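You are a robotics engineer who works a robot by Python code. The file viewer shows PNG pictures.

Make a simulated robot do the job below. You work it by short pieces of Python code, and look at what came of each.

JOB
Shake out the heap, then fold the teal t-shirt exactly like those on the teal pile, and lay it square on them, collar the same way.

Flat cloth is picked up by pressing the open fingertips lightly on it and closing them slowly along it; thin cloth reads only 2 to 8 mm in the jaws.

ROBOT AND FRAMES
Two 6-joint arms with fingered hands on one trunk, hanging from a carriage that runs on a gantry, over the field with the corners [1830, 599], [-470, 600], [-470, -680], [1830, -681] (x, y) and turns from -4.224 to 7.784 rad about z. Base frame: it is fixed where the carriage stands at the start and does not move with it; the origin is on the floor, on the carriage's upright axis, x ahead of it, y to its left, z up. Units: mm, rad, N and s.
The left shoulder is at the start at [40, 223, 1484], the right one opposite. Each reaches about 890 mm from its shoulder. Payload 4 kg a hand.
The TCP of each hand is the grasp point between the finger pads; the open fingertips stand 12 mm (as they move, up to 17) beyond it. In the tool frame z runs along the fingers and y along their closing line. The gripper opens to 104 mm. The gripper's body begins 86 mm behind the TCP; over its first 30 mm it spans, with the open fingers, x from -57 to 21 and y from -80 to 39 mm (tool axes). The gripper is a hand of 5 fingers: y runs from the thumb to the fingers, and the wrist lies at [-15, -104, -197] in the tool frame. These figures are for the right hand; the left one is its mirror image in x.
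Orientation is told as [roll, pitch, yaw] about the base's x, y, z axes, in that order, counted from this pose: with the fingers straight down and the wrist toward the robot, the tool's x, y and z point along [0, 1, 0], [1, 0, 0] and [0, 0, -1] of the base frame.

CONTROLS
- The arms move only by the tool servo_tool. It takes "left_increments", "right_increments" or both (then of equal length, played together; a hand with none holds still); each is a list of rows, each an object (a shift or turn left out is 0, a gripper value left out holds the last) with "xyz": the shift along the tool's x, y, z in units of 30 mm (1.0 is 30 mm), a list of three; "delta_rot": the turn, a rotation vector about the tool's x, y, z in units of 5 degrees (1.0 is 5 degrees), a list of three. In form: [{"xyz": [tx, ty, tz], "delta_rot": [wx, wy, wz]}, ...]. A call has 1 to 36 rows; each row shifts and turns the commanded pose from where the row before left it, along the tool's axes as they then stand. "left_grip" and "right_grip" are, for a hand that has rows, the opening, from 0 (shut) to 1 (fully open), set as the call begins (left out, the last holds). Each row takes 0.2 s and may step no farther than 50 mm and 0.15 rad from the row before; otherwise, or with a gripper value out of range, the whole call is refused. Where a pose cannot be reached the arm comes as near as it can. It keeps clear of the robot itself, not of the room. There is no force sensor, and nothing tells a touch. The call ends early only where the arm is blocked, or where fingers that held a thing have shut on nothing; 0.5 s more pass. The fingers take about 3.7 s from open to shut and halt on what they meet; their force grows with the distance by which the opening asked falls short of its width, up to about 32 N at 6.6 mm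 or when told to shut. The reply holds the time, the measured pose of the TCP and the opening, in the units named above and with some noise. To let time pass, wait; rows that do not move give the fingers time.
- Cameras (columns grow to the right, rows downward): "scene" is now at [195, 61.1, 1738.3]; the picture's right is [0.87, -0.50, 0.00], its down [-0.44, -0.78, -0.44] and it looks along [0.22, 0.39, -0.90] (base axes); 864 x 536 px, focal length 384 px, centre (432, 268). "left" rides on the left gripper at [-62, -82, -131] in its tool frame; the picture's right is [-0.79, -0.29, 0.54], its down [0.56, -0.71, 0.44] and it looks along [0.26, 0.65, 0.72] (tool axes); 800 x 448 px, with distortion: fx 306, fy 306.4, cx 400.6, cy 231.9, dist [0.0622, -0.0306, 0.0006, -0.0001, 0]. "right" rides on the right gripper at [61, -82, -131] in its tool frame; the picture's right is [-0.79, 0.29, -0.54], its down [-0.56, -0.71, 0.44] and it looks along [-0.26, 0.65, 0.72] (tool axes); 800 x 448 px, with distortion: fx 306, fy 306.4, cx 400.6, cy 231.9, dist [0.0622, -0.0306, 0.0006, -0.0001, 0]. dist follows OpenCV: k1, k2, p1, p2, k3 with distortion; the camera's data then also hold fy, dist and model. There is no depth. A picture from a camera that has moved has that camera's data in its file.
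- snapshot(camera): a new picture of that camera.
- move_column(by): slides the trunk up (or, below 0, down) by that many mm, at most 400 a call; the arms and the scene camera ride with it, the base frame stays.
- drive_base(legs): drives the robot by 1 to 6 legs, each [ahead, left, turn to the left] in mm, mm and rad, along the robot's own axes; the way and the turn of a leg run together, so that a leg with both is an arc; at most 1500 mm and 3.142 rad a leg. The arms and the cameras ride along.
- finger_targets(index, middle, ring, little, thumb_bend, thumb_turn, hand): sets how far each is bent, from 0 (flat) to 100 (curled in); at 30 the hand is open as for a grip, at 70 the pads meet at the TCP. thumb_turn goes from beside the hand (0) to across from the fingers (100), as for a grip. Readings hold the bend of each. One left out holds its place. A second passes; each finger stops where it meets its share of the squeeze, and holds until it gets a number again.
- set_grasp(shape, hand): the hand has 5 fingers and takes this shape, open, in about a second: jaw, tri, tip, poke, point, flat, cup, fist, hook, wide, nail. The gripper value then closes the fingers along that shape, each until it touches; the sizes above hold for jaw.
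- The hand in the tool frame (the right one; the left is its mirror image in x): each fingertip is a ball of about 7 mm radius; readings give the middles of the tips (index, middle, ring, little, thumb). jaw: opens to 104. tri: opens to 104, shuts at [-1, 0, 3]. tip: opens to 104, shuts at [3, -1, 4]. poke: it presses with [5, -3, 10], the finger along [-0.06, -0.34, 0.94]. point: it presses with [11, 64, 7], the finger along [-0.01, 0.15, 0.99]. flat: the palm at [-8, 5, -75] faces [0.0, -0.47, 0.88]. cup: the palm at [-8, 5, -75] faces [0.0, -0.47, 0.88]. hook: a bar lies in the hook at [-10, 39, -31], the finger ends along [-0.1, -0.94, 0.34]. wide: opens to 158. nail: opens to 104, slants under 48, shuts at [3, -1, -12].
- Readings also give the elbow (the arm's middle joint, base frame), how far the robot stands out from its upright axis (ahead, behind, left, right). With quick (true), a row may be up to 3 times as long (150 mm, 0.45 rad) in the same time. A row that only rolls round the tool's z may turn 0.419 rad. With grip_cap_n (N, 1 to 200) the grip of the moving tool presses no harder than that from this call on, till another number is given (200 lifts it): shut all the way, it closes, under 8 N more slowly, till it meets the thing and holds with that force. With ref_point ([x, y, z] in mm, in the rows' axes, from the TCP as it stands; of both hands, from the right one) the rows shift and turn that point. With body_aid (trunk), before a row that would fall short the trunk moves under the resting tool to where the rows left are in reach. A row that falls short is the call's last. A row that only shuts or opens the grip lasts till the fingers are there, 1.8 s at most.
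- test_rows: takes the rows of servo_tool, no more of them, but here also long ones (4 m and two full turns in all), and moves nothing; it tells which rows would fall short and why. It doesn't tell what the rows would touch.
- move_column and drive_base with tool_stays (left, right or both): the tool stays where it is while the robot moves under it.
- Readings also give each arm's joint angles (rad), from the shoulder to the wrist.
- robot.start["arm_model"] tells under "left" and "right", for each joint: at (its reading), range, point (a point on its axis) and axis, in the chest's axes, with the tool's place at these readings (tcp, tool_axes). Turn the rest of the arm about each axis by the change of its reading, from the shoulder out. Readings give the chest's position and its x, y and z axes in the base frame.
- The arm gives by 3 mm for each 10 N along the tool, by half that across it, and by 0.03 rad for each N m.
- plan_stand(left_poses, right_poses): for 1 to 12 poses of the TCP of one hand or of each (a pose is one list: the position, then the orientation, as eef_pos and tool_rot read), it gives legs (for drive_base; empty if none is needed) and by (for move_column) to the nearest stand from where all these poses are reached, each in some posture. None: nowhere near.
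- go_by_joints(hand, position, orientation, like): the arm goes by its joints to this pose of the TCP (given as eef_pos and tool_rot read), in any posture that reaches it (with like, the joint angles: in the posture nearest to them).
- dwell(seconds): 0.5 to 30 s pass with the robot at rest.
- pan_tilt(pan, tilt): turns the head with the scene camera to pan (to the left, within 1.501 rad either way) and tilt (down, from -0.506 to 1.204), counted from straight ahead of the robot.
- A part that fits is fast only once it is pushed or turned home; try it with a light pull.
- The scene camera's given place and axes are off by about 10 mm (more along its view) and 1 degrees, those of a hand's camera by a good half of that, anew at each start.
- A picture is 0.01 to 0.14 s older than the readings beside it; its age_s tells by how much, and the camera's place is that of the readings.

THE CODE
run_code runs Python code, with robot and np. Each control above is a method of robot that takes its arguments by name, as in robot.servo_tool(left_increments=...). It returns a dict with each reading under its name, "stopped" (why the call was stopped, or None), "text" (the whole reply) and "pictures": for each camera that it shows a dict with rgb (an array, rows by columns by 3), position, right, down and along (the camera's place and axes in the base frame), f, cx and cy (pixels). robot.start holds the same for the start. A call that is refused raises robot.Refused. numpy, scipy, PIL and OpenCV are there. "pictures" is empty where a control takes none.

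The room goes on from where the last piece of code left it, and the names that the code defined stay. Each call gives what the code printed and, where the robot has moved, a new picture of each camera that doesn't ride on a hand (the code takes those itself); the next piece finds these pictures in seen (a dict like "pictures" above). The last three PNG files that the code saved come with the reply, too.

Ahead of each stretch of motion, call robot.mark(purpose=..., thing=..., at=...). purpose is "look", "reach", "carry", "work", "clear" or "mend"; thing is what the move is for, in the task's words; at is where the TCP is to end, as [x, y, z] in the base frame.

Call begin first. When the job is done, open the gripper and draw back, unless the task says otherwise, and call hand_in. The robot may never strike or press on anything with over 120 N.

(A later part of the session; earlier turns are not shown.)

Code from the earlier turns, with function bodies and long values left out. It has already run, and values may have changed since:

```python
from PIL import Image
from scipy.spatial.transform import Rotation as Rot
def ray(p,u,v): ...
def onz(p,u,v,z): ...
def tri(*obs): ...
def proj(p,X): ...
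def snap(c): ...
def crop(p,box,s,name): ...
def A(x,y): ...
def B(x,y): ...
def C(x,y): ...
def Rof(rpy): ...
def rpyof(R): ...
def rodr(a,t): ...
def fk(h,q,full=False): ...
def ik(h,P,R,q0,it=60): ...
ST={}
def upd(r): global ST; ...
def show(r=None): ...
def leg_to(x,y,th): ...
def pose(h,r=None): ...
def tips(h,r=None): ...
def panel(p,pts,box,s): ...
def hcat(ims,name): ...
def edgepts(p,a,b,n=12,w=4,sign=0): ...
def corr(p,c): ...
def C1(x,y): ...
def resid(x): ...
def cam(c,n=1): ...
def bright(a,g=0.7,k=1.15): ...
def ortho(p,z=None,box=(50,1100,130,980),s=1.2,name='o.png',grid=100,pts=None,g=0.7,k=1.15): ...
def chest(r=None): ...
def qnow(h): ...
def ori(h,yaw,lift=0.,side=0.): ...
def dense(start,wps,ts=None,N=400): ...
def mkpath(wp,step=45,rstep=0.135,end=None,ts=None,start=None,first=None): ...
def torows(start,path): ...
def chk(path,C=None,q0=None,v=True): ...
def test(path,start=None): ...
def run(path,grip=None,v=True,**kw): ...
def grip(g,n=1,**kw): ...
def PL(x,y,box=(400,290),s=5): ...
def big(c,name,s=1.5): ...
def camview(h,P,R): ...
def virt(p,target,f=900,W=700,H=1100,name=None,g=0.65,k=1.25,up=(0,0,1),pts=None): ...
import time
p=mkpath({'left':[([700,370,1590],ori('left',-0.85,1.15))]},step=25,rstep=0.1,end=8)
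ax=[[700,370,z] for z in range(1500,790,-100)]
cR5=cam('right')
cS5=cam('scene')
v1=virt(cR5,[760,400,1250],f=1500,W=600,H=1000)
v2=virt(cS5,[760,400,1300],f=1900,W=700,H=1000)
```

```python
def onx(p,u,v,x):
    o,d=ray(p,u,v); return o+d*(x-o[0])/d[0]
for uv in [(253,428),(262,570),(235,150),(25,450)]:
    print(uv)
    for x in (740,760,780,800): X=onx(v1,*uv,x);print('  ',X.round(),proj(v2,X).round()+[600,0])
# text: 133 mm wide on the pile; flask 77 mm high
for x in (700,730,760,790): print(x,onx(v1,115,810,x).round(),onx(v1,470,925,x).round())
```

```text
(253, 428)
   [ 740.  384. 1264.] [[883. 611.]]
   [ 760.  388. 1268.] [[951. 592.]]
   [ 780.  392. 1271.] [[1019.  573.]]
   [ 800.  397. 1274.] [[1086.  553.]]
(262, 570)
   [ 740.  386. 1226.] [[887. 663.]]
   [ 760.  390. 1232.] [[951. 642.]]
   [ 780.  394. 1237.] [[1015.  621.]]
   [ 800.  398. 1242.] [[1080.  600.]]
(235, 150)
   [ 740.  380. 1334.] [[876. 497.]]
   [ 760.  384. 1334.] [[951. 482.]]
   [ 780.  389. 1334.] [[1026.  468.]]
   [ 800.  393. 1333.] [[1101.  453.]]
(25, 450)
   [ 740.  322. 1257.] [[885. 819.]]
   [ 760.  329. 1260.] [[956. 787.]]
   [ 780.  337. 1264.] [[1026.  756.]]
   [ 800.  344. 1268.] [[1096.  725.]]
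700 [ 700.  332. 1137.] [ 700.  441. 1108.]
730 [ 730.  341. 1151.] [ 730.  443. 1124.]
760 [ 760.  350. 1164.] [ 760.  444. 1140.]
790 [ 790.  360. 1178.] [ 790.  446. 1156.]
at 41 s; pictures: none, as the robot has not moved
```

```python
def zy(z,y):
    z=np.array(z,float);z/=np.linalg.norm(z);y=np.array(y,float);y=y-z*(y@z);y/=np.linalg.norm(y);return np.array([np.cross(y,z),y,z]).T
T=np.array([776,380,1262.])
for z in [(-0.7,-0.7,0),(-0.6,-0.6,0.5),(-0.5,-0.6,0.6),(-0.4,-0.5,0.75),(-0.3,-0.4,0.85),(0,-0.5,0.85),(-0.3,0,1),(-0.6,-0.6,-0.5),(-0.3,-0.5,-0.8)]:
    R=zy(z,(-1,0,0));pre=T-R[:,2]*80
    p=mkpath({'right':[(pre,R),(T,R)]});print(z,R[:,1].round(2),end=' ');chk(p)
```

```text
(-0.7, -0.7, 0) [-0.71  0.71  0.  ] right 14 rows; worst 0.1 jump 0.18 margin 0.14 bad [] q [ 0.46  0.02  1.58  1.66 -1.69  0.47]
(-0.6, -0.6, 0.5) [-0.79  0.47 -0.39] right 19 rows; worst 34.1 jump 0.3 margin 0.03 bad [3, 4, 5, 6, 7, 8, 9, 10, 11, 12, 13] q [ 0.43  0.02  1.44  1.82 -1.72  1.02]
(-0.5, -0.6, 0.6) [-0.86  0.36 -0.36] right 20 rows; worst 866.0 jump 3.07 margin 0.0 bad [2, 3, 4, 5, 6, 7, 8, 9, 10, 11, 12, 13, 14, 15, 16, 18, 19] q [ 2.97 -0.14  0.03  1.52 -1.91 -3.  ]
(-0.4, -0.5, 0.75) [-0.91  0.22 -0.34] right 21 rows; worst 57.6 jump 0.39 margin 0.0 bad [2, 3, 4, 5, 6, 7, 8, 9, 10, 11, 12, 13, 14, 15, 16, 17, 18] q [ 0.46 -0.01  1.23  2.02 -1.79  1.15]
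(-0.3, -0.4, 0.85) [-0.95  0.13 -0.28] right 22 rows; worst 64.2 jump 0.35 margin 0.0 bad [2, 3, 4, 5, 6, 7, 8, 9, 10, 11, 12, 13, 14, 15, 16, 17, 18, 19] q [ 0.44 -0.03  1.17  2.12 -1.79  1.23]
(0, -0.5, 0.85) [-1.  0.  0.] right 22 rows; worst 95.8 jump 0.25 margin 0.0 bad [2, 3, 4, 5, 6, 7, 8, 9, 10, 11, 12, 13, 14, 15, 16, 17, 18, 19, 20, 21] q [ 0.78 -0.1   0.45  2.19 -2.01  0.87]
(-0.3, 0, 1) [-0.96  0.   -0.29] right 25 rows; worst 360.7 jump 0.23 margin 0.0 bad [12, 13, 14, 15, 16, 17, 18, 19, 20, 21, 22, 23, 24] q [ 0.07 -0.05  1.62  2.15 -1.5  -3.  ]
(-0.6, -0.6, -0.5) [-0.79  0.47  0.39] right 9 rows; worst 0.0 jump 0.16 margin 0.15 bad [] q [ 0.56 -0.02  1.63  1.53 -1.84 -0.08]
(-0.3, -0.5, -0.8) [-0.95  0.16  0.26] right 8 rows; worst 49.6 jump 0.19 margin 0.0 bad [4, 5, 6, 7] q [ 0.7  -0.16  1.63  1.23 -2.01 -0.32]
at 41 s; pictures: none, as the robot has not moved
```

```python
robot.mark(purpose='reach',thing='hem corner of the teal t-shirt',at=[776,380,1264])
Rr=zy((-0.66,-0.75,-0.08),(-1,0,0));T=np.array([776,380,1264.])
pre=T-Rr[:,2]*65
p=mkpath({'right':[(pre,Rr)]},end=15);chk(p);test(p)
run(p,grip={'right':0.55});time.sleep(1)
cR6=cam('right');cS6=cam('scene')
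Image.fromarray(bright(cR6['rgb'])).resize((1200,672),Image.BICUBIC).save('b.png')
v3=virt(cR6,[770,390,1260],f=700,W=700,H=800,pts=[[778,392,1271],T])
v4=virt(cS6,[760,400,1300],f=1900,W=700,H=800,pts=[[778,392,1271],T])
hcat([v3['im'],v4['im']],'a.png')
```

```text
right 11 rows; worst 0.0 jump 0.13 margin 0.16 bad [] q [ 0.69  0.1   1.25  1.72 -1.8   0.27]
every row is in reach
right fingertips at the last pose, as now bent (base frame): [[773.0, 463.0, 1285.0], [771.0, 465.0, 1264.0], [774.0, 470.0, 1243.0], [789.0, 484.0, 1221.0], [861.0, 388.0, 1266.0]]
right at [ 818.8  428.7 1270.1] err [-0.   0.1  0.9] 0.006 gap 56.7 t 44.2
at 44 s; pictures: scene, b.png, a.png
```

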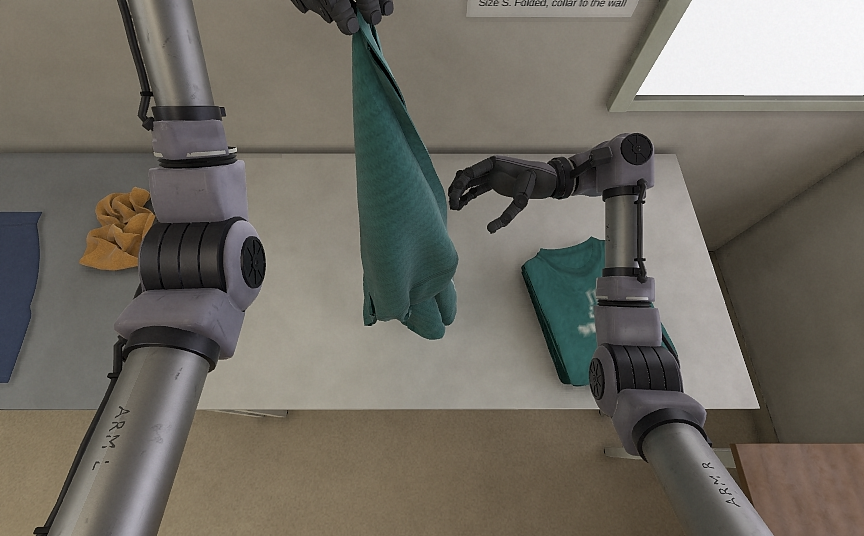

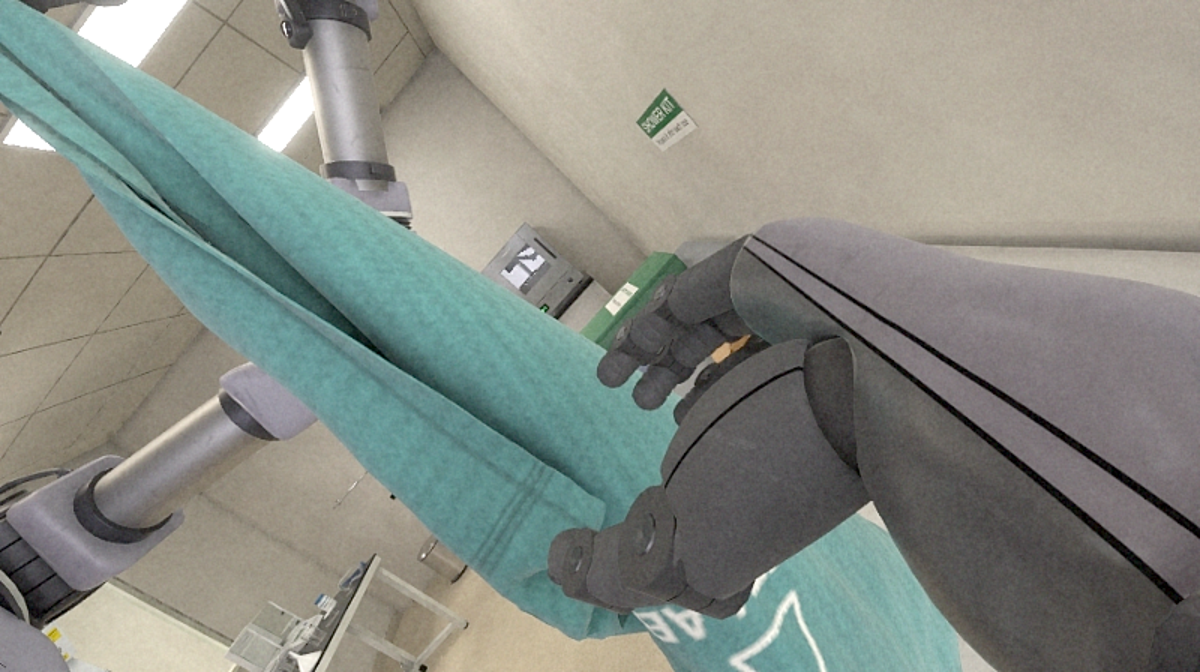

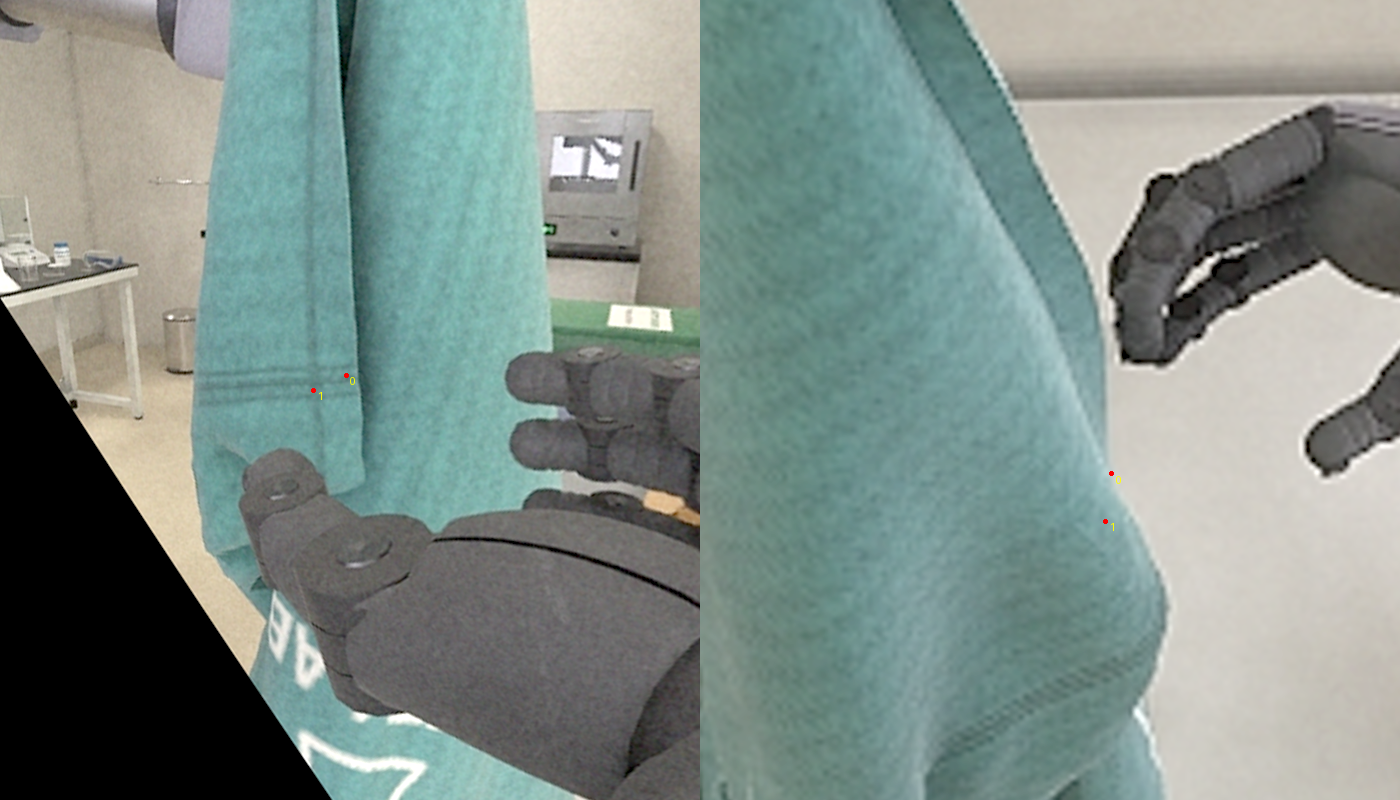

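```python
print(tri((v1,253,428),(v3,357,381)),tri((v1,262,570),(v3,363,482)))
T=np.array([774,379,1256.])
run(mkpath({'right':[(T,Rr)]},step=25,end=10))
grip({'right':0},n=1);grip({'right':0},n=2)
cR7=big('right','b.png')
```

```text
(array([ 772.017,  391.963, 1268.555]), [1.6285119276302287, 1.6285119276301239]) (array([ 773.663,  394.556, 1234.473]), [1.744145827089937, 1.7441458270899062])
right at [ 773.8  379.  1256. ] err [-0.2  0.   0. ] 0.004 gap 56.7 t 45.7
right gap 0.0 pos [773.9, 378.8, 1256.0] bend [70.0, 71.0, 72.0, 72.0, 70.0, 100.0] t 49.0
right gap 0.0 pos [773.9, 378.8, 1256.0] bend [70.0, 71.0, 72.0, 72.0, 70.0, 100.0] t 49.6
at 50 s; pictures: scene, b.png
```

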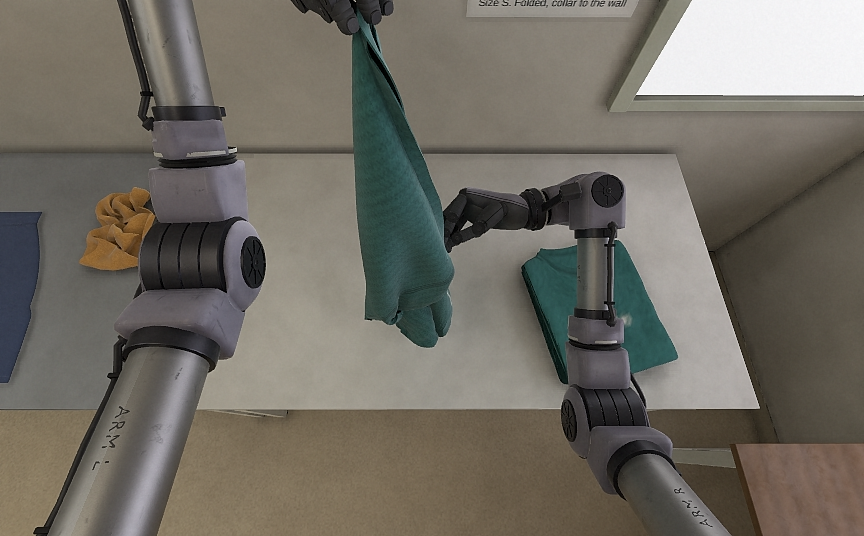

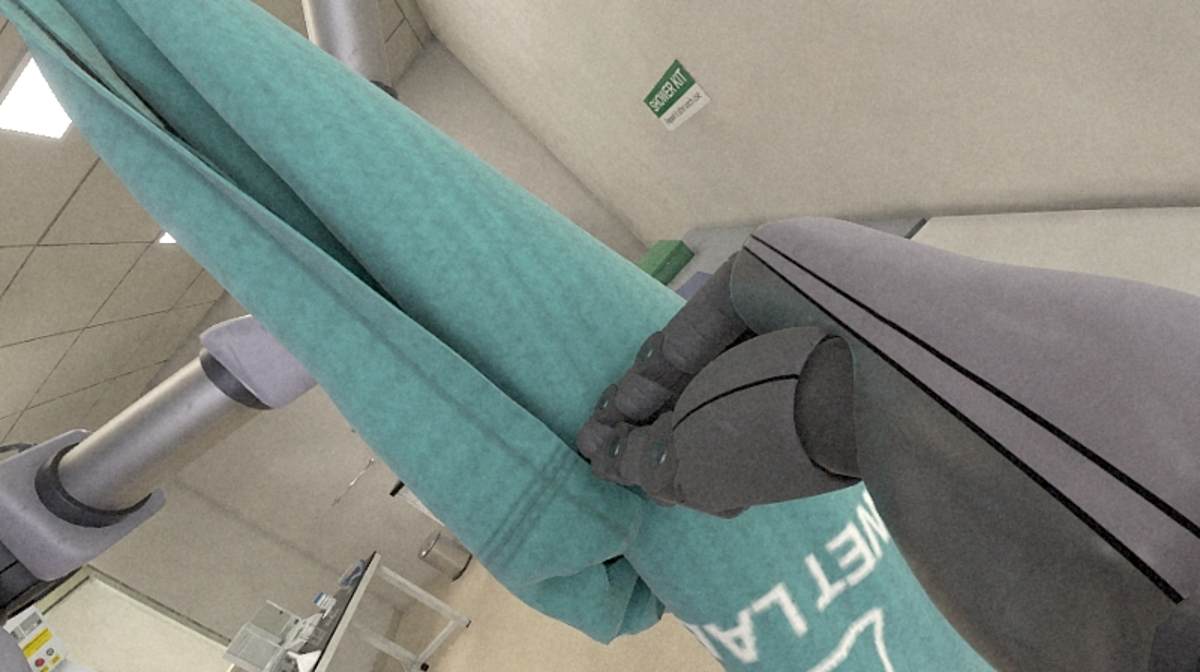

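```python
robot.mark(purpose='mend',thing='hem corner of the teal t-shirt',at=[765,365,1256])
grip({'right':0.45},n=1);time.sleep(1.5)
cR7=big('right','b.png');cS7=cam('scene')
tp=tips('right')
v3=virt(cR7,[770,380,1256],f=700,W=700,H=800,pts=tp)
v4=virt(cS7,[760,400,1300],f=1900,W=700,H=800,pts=tp)
hcat([v3['im'],v4['im']],'a.png');print(tp,cR7['position'])
```

```text
right gap 46.2 pos [773.9, 378.8, 1256.0] bend [52.0, 52.0, 52.0, 52.0, 52.0, 100.0] t 51.1
[[ 748.68   394.393 1265.096]
 [ 749.479  396.512 1247.12 ]
 [ 750.867  402.477 1229.542]
 [ 758.465  413.342 1209.968]
 [ 795.064  357.253 1253.621]] [ 921.018  418.849 1324.128]
at 53 s; pictures: scene, b.png, a.png
```

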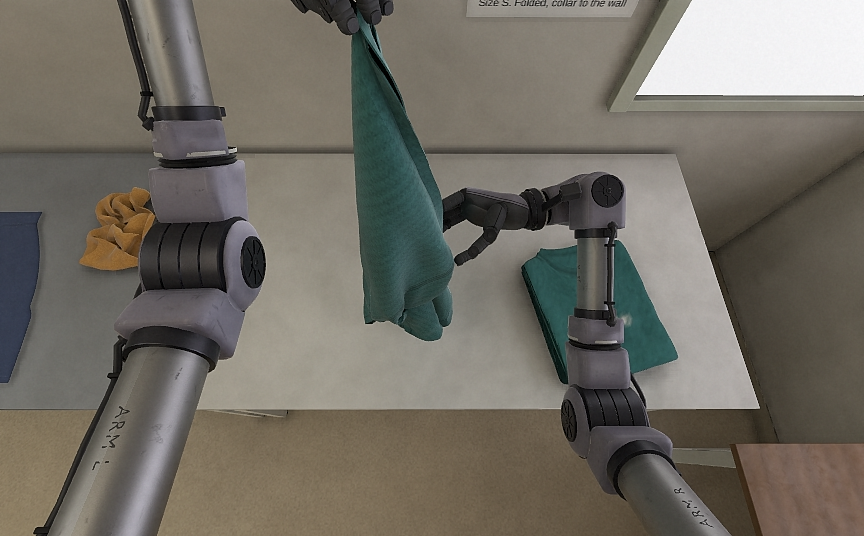

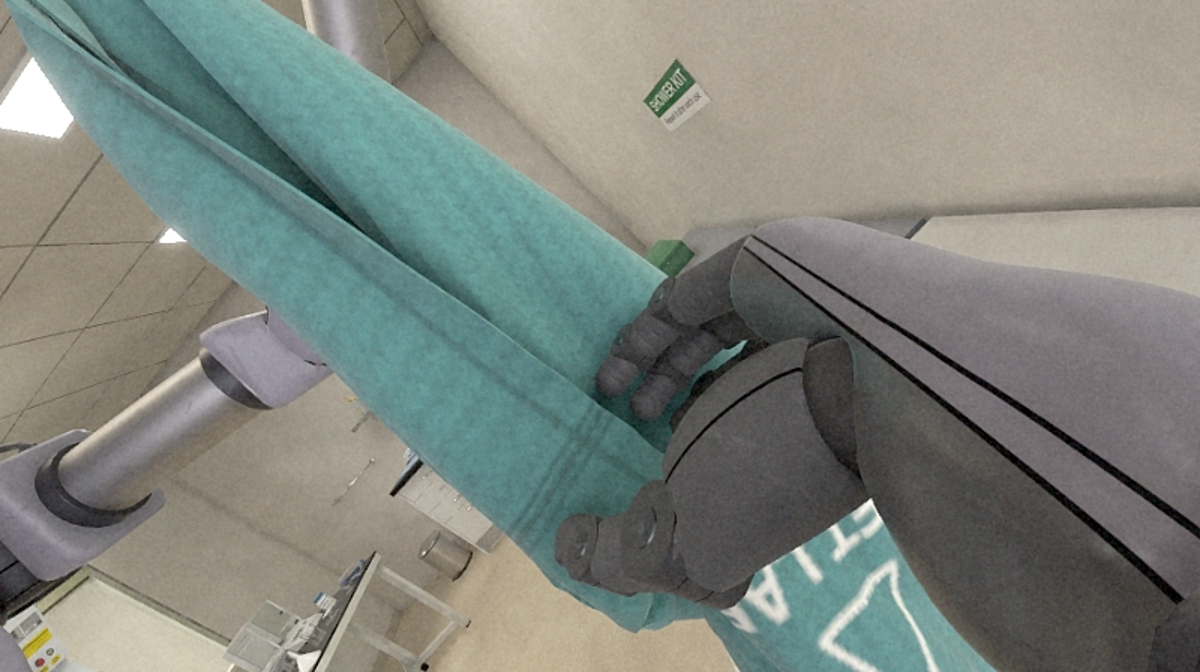

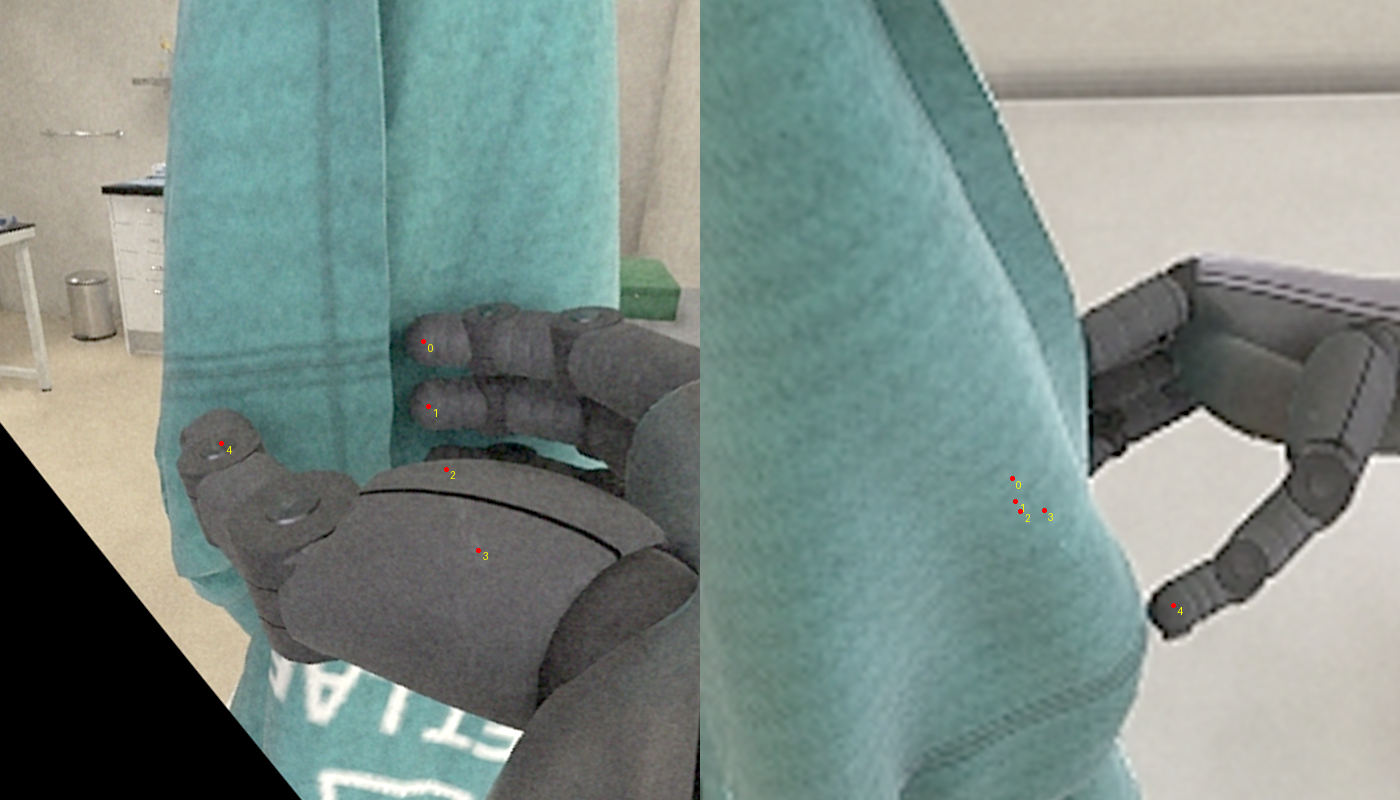

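```python
Rr2=zy((-0.5,-0.86,-0.08),(-1,0,0));T=np.array([772,360,1258.])
p=mkpath({'right':[(T,Rr2)]},step=10,rstep=0.07);chk(p);test(p)
run(p);time.sleep(1)
cR7=cam('right');cS7=cam('scene')
tp=tips('right')
v3=virt(cR7,[770,380,1256],f=700,W=700,H=800,pts=tp)
v4=virt(cS7,[760,400,1300],f=1900,W=700,H=800,pts=tp)
hcat([v3['im'],v4['im']],'a.png');print(tp,cR7['position'])
```

```text
right 3 rows; worst 0.0 jump 0.06 margin 0.07 bad [] q [ 0.57 -0.04  1.42  1.67 -1.94  0.35]
every row is in reach
right fingertips at the last pose, as now bent (base frame): [[744.0, 371.0, 1267.0], [744.0, 372.0, 1249.0], [745.0, 378.0, 1230.0], [751.0, 390.0, 1211.0], [797.0, 342.0, 1256.0]]
right at [ 771.5  360.  1258. ] err [-0.5  0.   0. ] 0.002 gap 46.2 t 55.9
[[ 741.963  370.854 1266.868]
 [ 744.278  372.594 1248.548]
 [ 744.79   378.563 1230.924]
 [ 750.484  390.521 1211.34 ]
 [ 796.455  342.918 1256.191]] [ 906.898  428.264 1328.004]
at 57 s; pictures: scene, a.png
```

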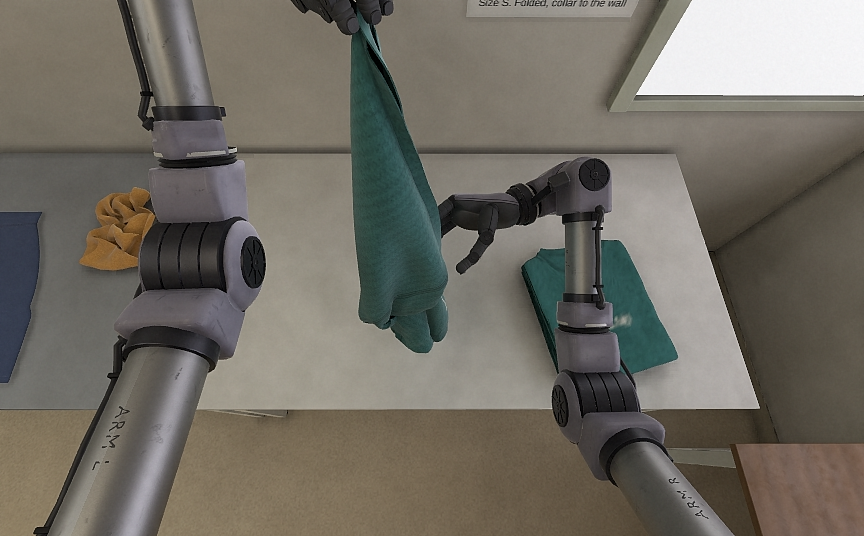

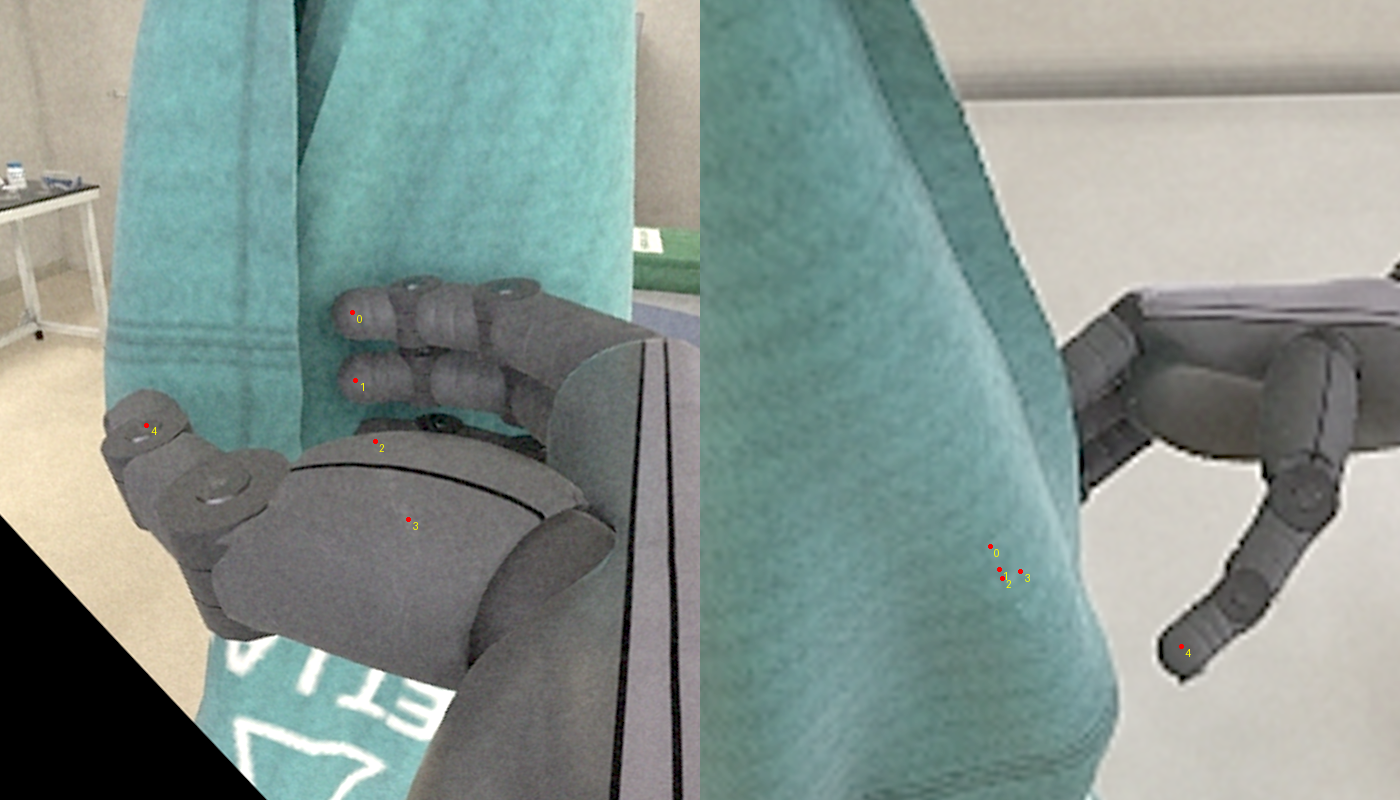

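```python
T=np.array([783,360,1260.])
run(mkpath({'right':[(T,Rr2)]},step=4,rstep=0.07),grip={'right':0.34});time.sleep(1.5)
def look2():
    cR7=cam('right');cS7=cam('scene');tp=tips('right')
    v3=virt(cR7,[770,380,1256],f=700,W=700,H=800,pts=tp)
    v4=virt(cS7,[760,400,1300],f=1900,W=700,H=800,pts=tp)
    hcat([v3['im'],v4['im']],'a.png');print(tp,cR7['position']);return v3,v4
v3,v4=look2()
```

```text
right at [ 783.   359.7 1259.9] err [ 0.  -0.3 -0.1] 0.002 gap 32.2 t 59.6
[[ 761.088  366.967 1268.528]
 [ 760.155  369.071 1250.346]
 [ 761.876  373.503 1232.98 ]
 [ 768.9    385.916 1213.939]
 [ 799.661  346.198 1258.832]] [ 918.199  428.064 1329.804]
at 61 s; pictures: scene, a.png
```

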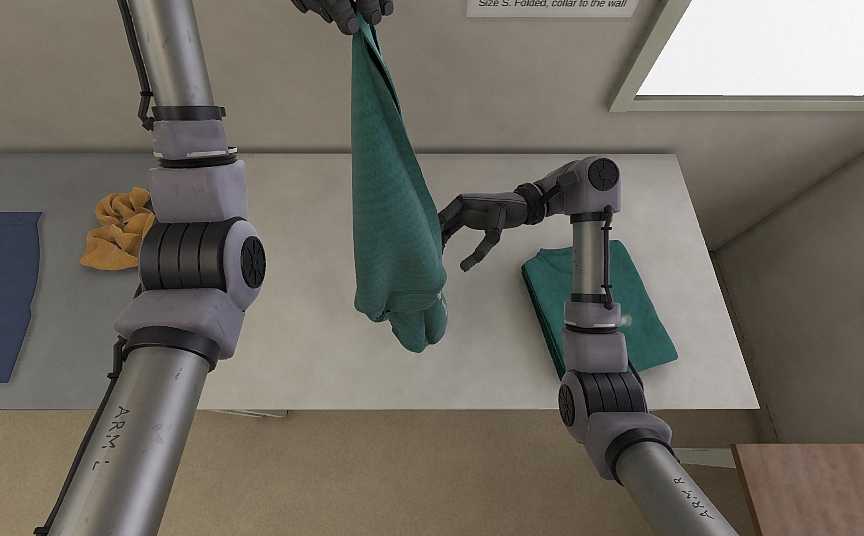

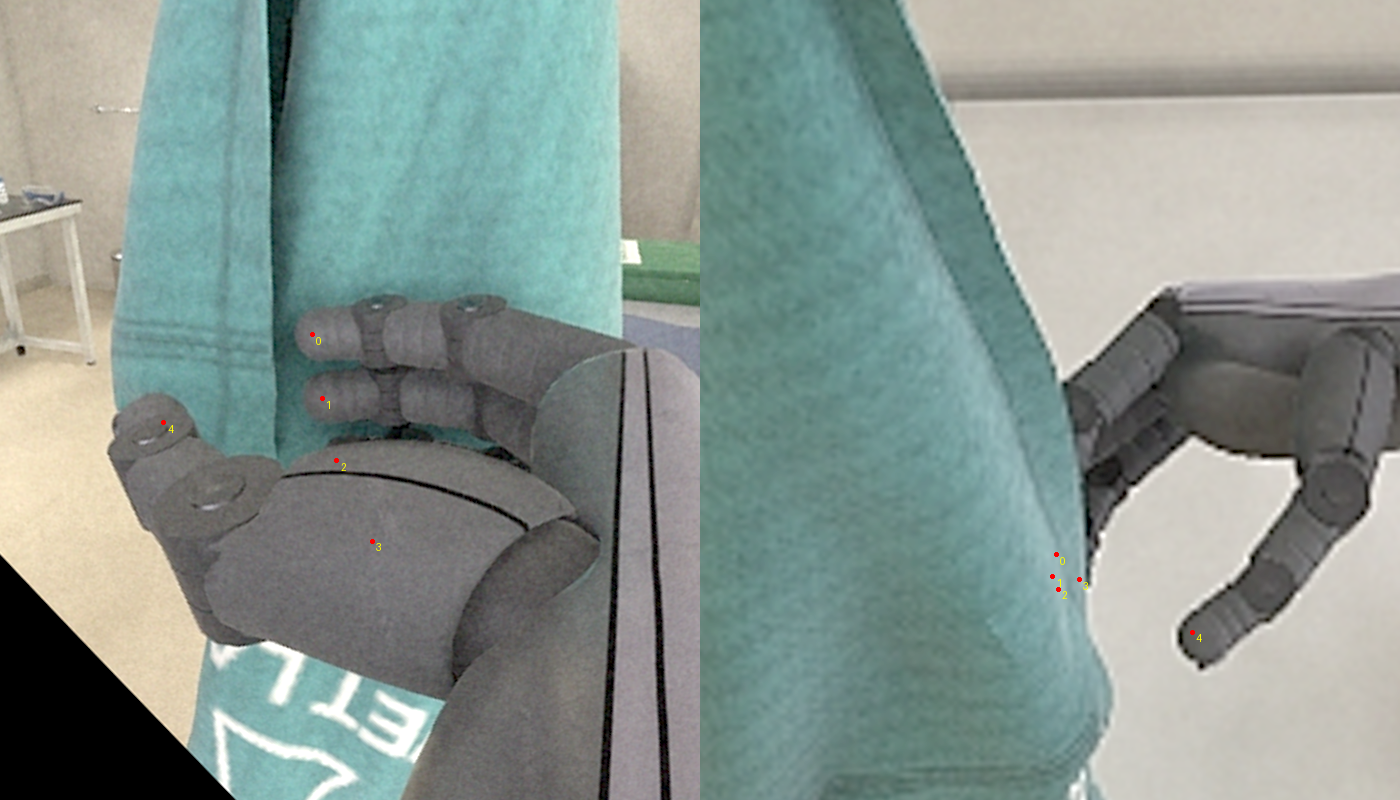

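```python
Rr3=zy((-0.97,-0.22,-0.08),(0,1,0));T=np.array([822,372,1266.])
p=mkpath({'right':[(T,Rr3)]},step=10,rstep=0.1);chk(p)
run(p,grip={'right':0.95});time.sleep(2)
v3,v4=look2()
```

```text
right 9 rows; worst 0.0 jump 0.09 margin 0.14 bad [] q [ 0.11  0.16  2.13  1.36 -1.21  0.72]
right at [ 822.2  371.9 1266.3] err [ 0.2 -0.1  0.3] 0.005 gap 96.4 t 62.8
[[ 804.988  425.479 1276.236]
 [ 807.247  425.07  1255.349]
 [ 812.155  425.977 1234.889]
 [ 831.563  427.642 1212.426]
 [ 832.62   316.333 1266.629]] [ 963.076  321.839 1341.307]
at 65 s; pictures: scene, a.png
```

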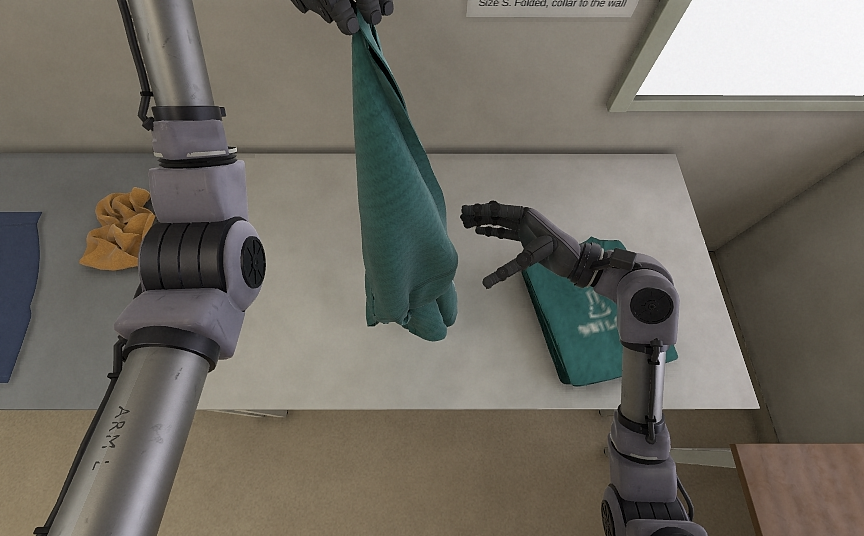

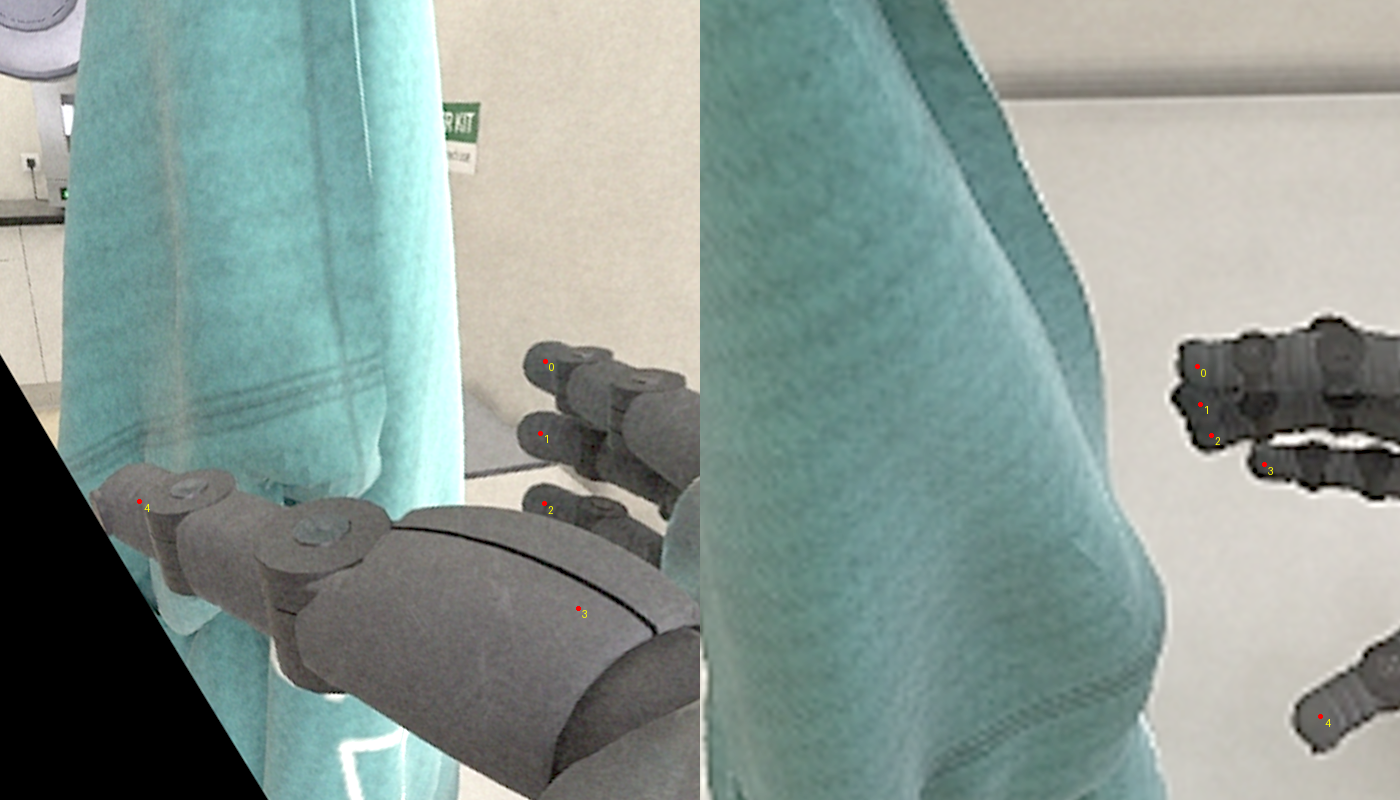

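```python
print(tri((v3,170,420),(v4,445,672)))
for uv in [(75,465),(120,440),(170,420),(280,395),(382,367)]:
    print(uv,[(onx(v3,*uv,x).round(),proj(v4,onx(v3,*uv,x))[0].round()+[700,0]) for x in (740,760,780)])
```

```text
(array([ 785.497,  327.941, 1264.713]), [3.373595159959508, 3.3735951599592777])
(75, 465) [(array([ 740.,  294., 1231.]), array([988., 846.])), (array([ 760.,  296., 1241.]), array([1058.,  825.])), (array([ 780.,  299., 1251.]), array([1130.,  802.]))]
(120, 440) [(array([ 740.,  309., 1238.]), array([987., 787.])), (array([ 760.,  310., 1247.]), array([1057.,  770.])), (array([ 780.,  311., 1257.]), array([1129.,  752.]))]
(170, 420) [(array([ 740.,  326., 1243.]), array([987., 725.])), (array([ 760.,  325., 1252.]), array([1056.,  712.])), (array([ 780.,  325., 1261.]), array([1128.,  700.]))]
(280, 395) [(array([ 740.,  364., 1248.]), array([985., 599.])), (array([ 760.,  360., 1256.]), array([1053.,  596.])), (array([ 780.,  356., 1265.]), array([1123.,  594.]))]
(382, 367) [(array([ 740.,  401., 1254.]), array([984., 478.])), (array([ 760.,  394., 1262.]), array([1050.,  484.])), (array([ 780.,  387., 1270.]), array([1119.,  491.]))]
at 65 s; pictures: none, as the robot has not moved
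```

```python
Rr3=zy((-0.99,-0.10,-0.08),(0,1,0));T=np.array([760,354,1260.])
p=mkpath({'right':[([800,357,1263],Rr3),(T,Rr3)]},step=15,rstep=0.1);chk(p)
run(p)
grip({'right':0},n=1);grip({'right':0},n=2)
if ST['right_finger_gap']>8: grip({'right':0},n=1)
v3,v4=look2()
```

```text
right 5 rows; worst 0.0 jump 0.12 margin 0.16 bad [] q [-0.01 -0.24  2.24  0.99 -1.32  0.64]
right at [ 767.7  353.8 1260. ] err [ 7.7 -0.2  0. ] 0.008 gap 96.4 t 67.5
right gap 0.0 pos [767.3, 353.9, 1259.9] bend [70.0, 70.0, 72.0, 72.0, 70.0, 100.0] t 72.5
right gap 0.0 pos [767.2, 353.9, 1259.9] bend [70.0, 70.0, 72.0, 72.0, 70.0, 100.0] t 73.0
[[ 762.498  357.161 1266.508]
 [ 761.493  357.384 1249.062]
 [ 767.68   353.329 1233.954]
 [ 783.209  355.406 1217.969]
 [ 764.86   343.49  1258.082]] [ 900.712  286.831 1335.408]
at 73 s; pictures: scene, a.png
```

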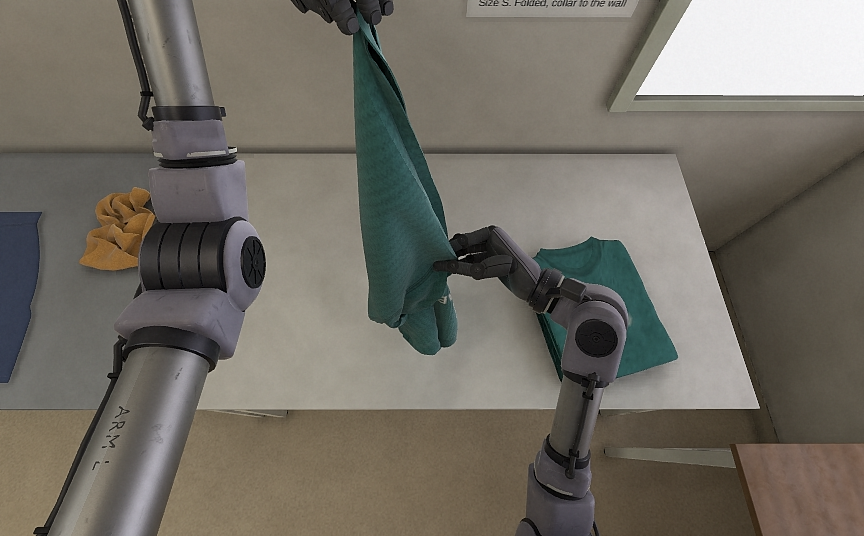

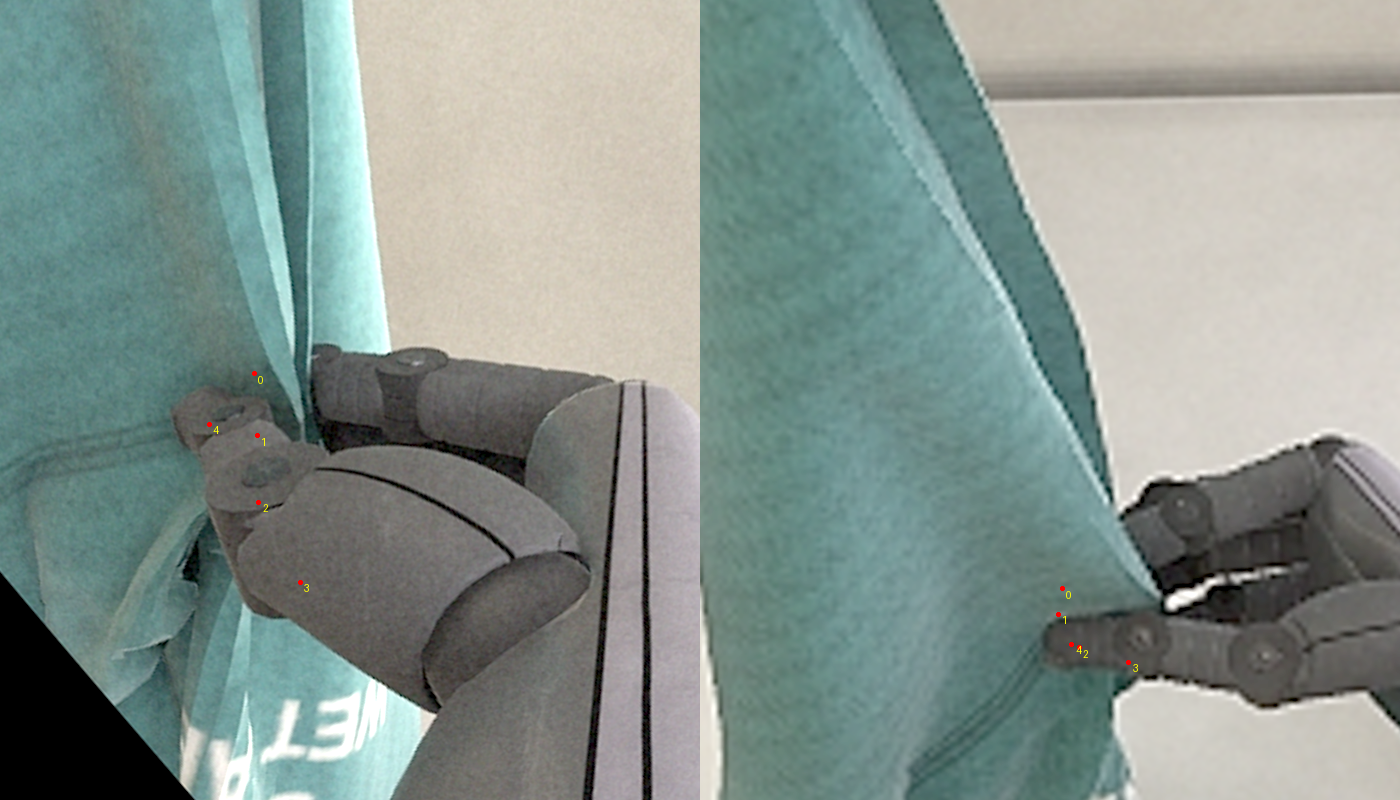

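```python
robot.mark(purpose='work',thing='spread and shake out the teal t-shirt',at=[925,560,1540])
RL=ori('left',0.9,1.0);RR=ori('right',np.pi-0.9,1.0)
wp={'left':[([650,440,1570],ori('left',-0.1,1.1)),([595,560,1540],RL)],'right':[([870,440,1345],zy((-0.75,0.3,-0.45),(0,1,0.1))),([922,560,1540],RR)]}
p=mkpath(wp,step=35,rstep=0.12,ts=[0,1,2],first=15,end=15);chk(p);test(p)
print([round(np.linalg.norm(a[0]-b[0])) for a,b in zip(p['left'],p['right'])])
```

```text
left 17 rows; worst 0.0 jump 0.16 margin 0.13 bad [] q [ 0.87  0.18  1.94  0.87 -1.19 -0.17]
right 17 rows; worst 0.0 jump 0.11 margin 0.16 bad [] q [ 0.87  0.15  1.94  0.84 -1.2  -0.17]
every row is in reach
left fingertips at the last pose, as now bent (base frame): [[604.0, 562.0, 1543.0], [593.0, 574.0, 1545.0], [576.0, 577.0, 1541.0], [555.0, 581.0, 1549.0], [595.0, 560.0, 1546.0]]
right fingertips at the last pose, as now bent (base frame): [[915.0, 560.0, 1542.0], [926.0, 571.0, 1541.0], [943.0, 576.0, 1540.0], [963.0, 579.0, 1548.0], [925.0, 559.0, 1530.0]]
[336, 333, 329, 325, 321, 317, 314, 312, 310, 308, 307, 307, 308, 311, 316, 322, 327]
at 73 s; pictures: scene
```

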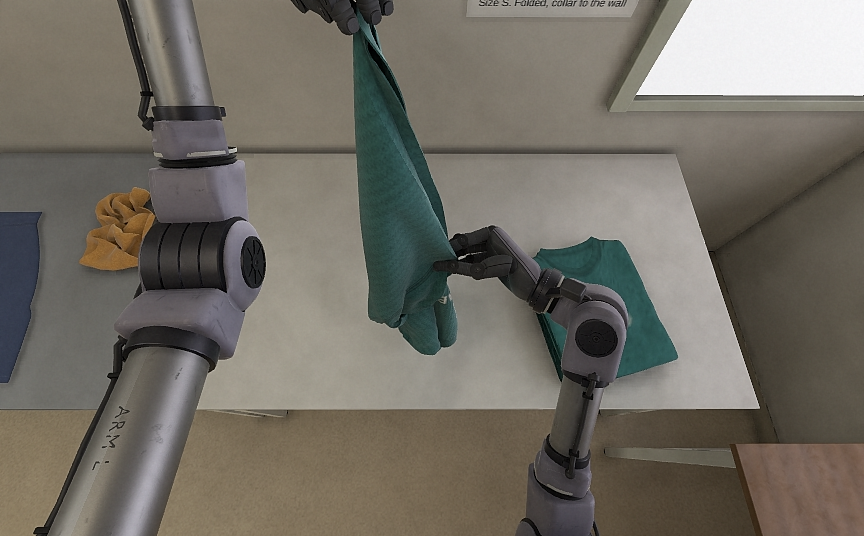

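```python
run(p);time.sleep(1)
big('left','a.png',1.2);big('right','b.png',1.2)
```

```text
left at [ 595.8  559.6 1539.6] err [ 0.8 -0.4 -0.4] 0.004 gap 0.0 t 76.9
right at [ 923.   559.9 1540.7] err [ 1.  -0.1  0.7] 0.003 gap 0.0 t 76.9
at 78 s; pictures: scene, a.png, b.png
```

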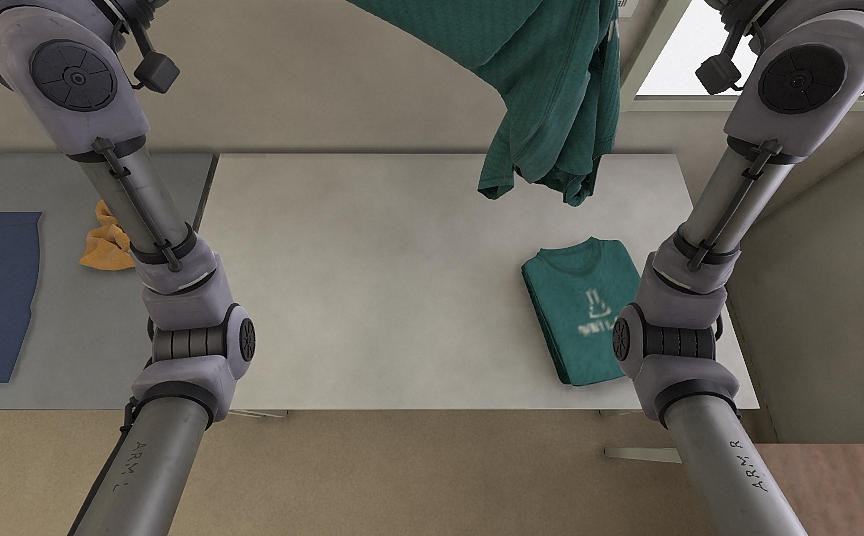

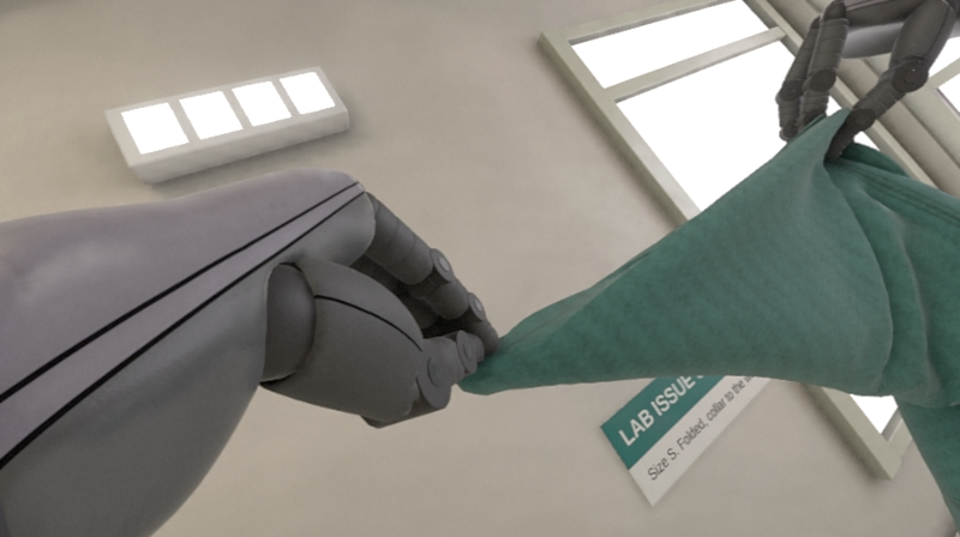

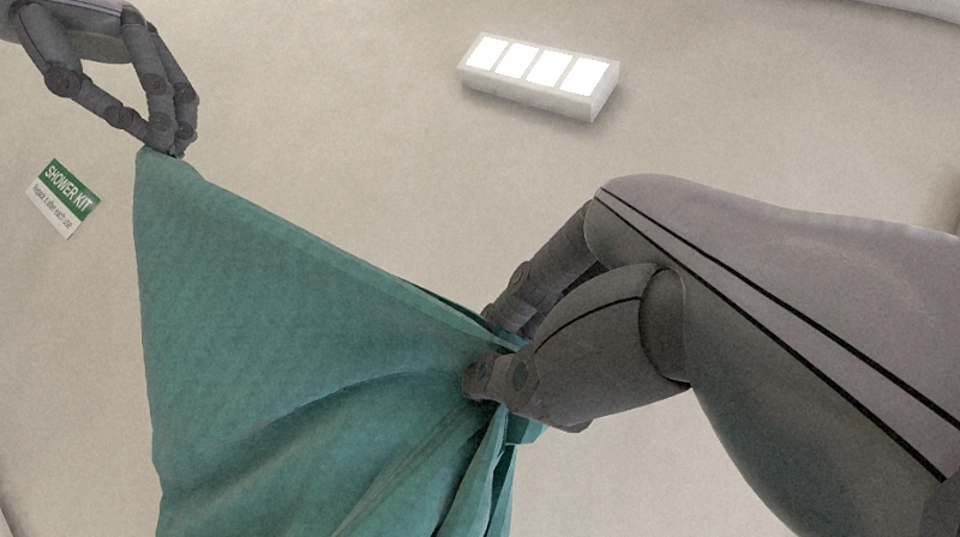

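```python
def C_at(x,y,th,z=None):
    return np.array([x,y,ST['chest position'][2] if z is None else z]),Rot.from_euler('z',th).as_matrix()
def carried(h,C2,PR=None):
    cp,cR=chest();P,R=PR or pose(h);return C2[0]+C2[1]@cR.T@(P-cp),C2[1]@cR.T@R
for S,yw in [([220,560,1570],1.6),([240,600,1570],1.5),([200,540,1570],1.7)]:
    p=mkpath({'left':[(S,ori('left',yw,1.0))]});q=chk(p)
    p2=mkpath({'left':[([420,470,1300],ori('left',yw-0.2,0.7)),([720,330,860],ori('left',0.3,0.35))]},start={'left':p['left'][-1]});chk(p2,q0=q)
```

```text
left 9 rows; worst 0.0 jump 0.1 margin 0.56 bad [] q [ 0.81  0.88  1.67  0.77 -0.8   0.13]
left 20 rows; worst 0.1 jump 0.18 margin 0.29 bad [] q [ 0.08 -0.11  1.31  0.91 -1.2  -1.54]
left 8 rows; worst 0.0 jump 0.11 margin 0.58 bad [] q [ 0.96  0.75  1.51  0.88 -0.85 -0.11]
left 21 rows; worst 0.1 jump 0.18 margin 0.29 bad [] q [ 0.08 -0.11  1.31  0.91 -1.2  -1.54]
left 9 rows; worst 0.0 jump 0.11 margin 0.53 bad [] q [ 0.73  0.95  1.72  0.63 -0.79  0.3 ]
left 21 rows; worst 0.1 jump 0.18 margin 0.28 bad [] q [ 0.08 -0.11  1.31  0.91 -1.2  -1.54]
at 78 s; pictures: none, as the robot has not moved
```

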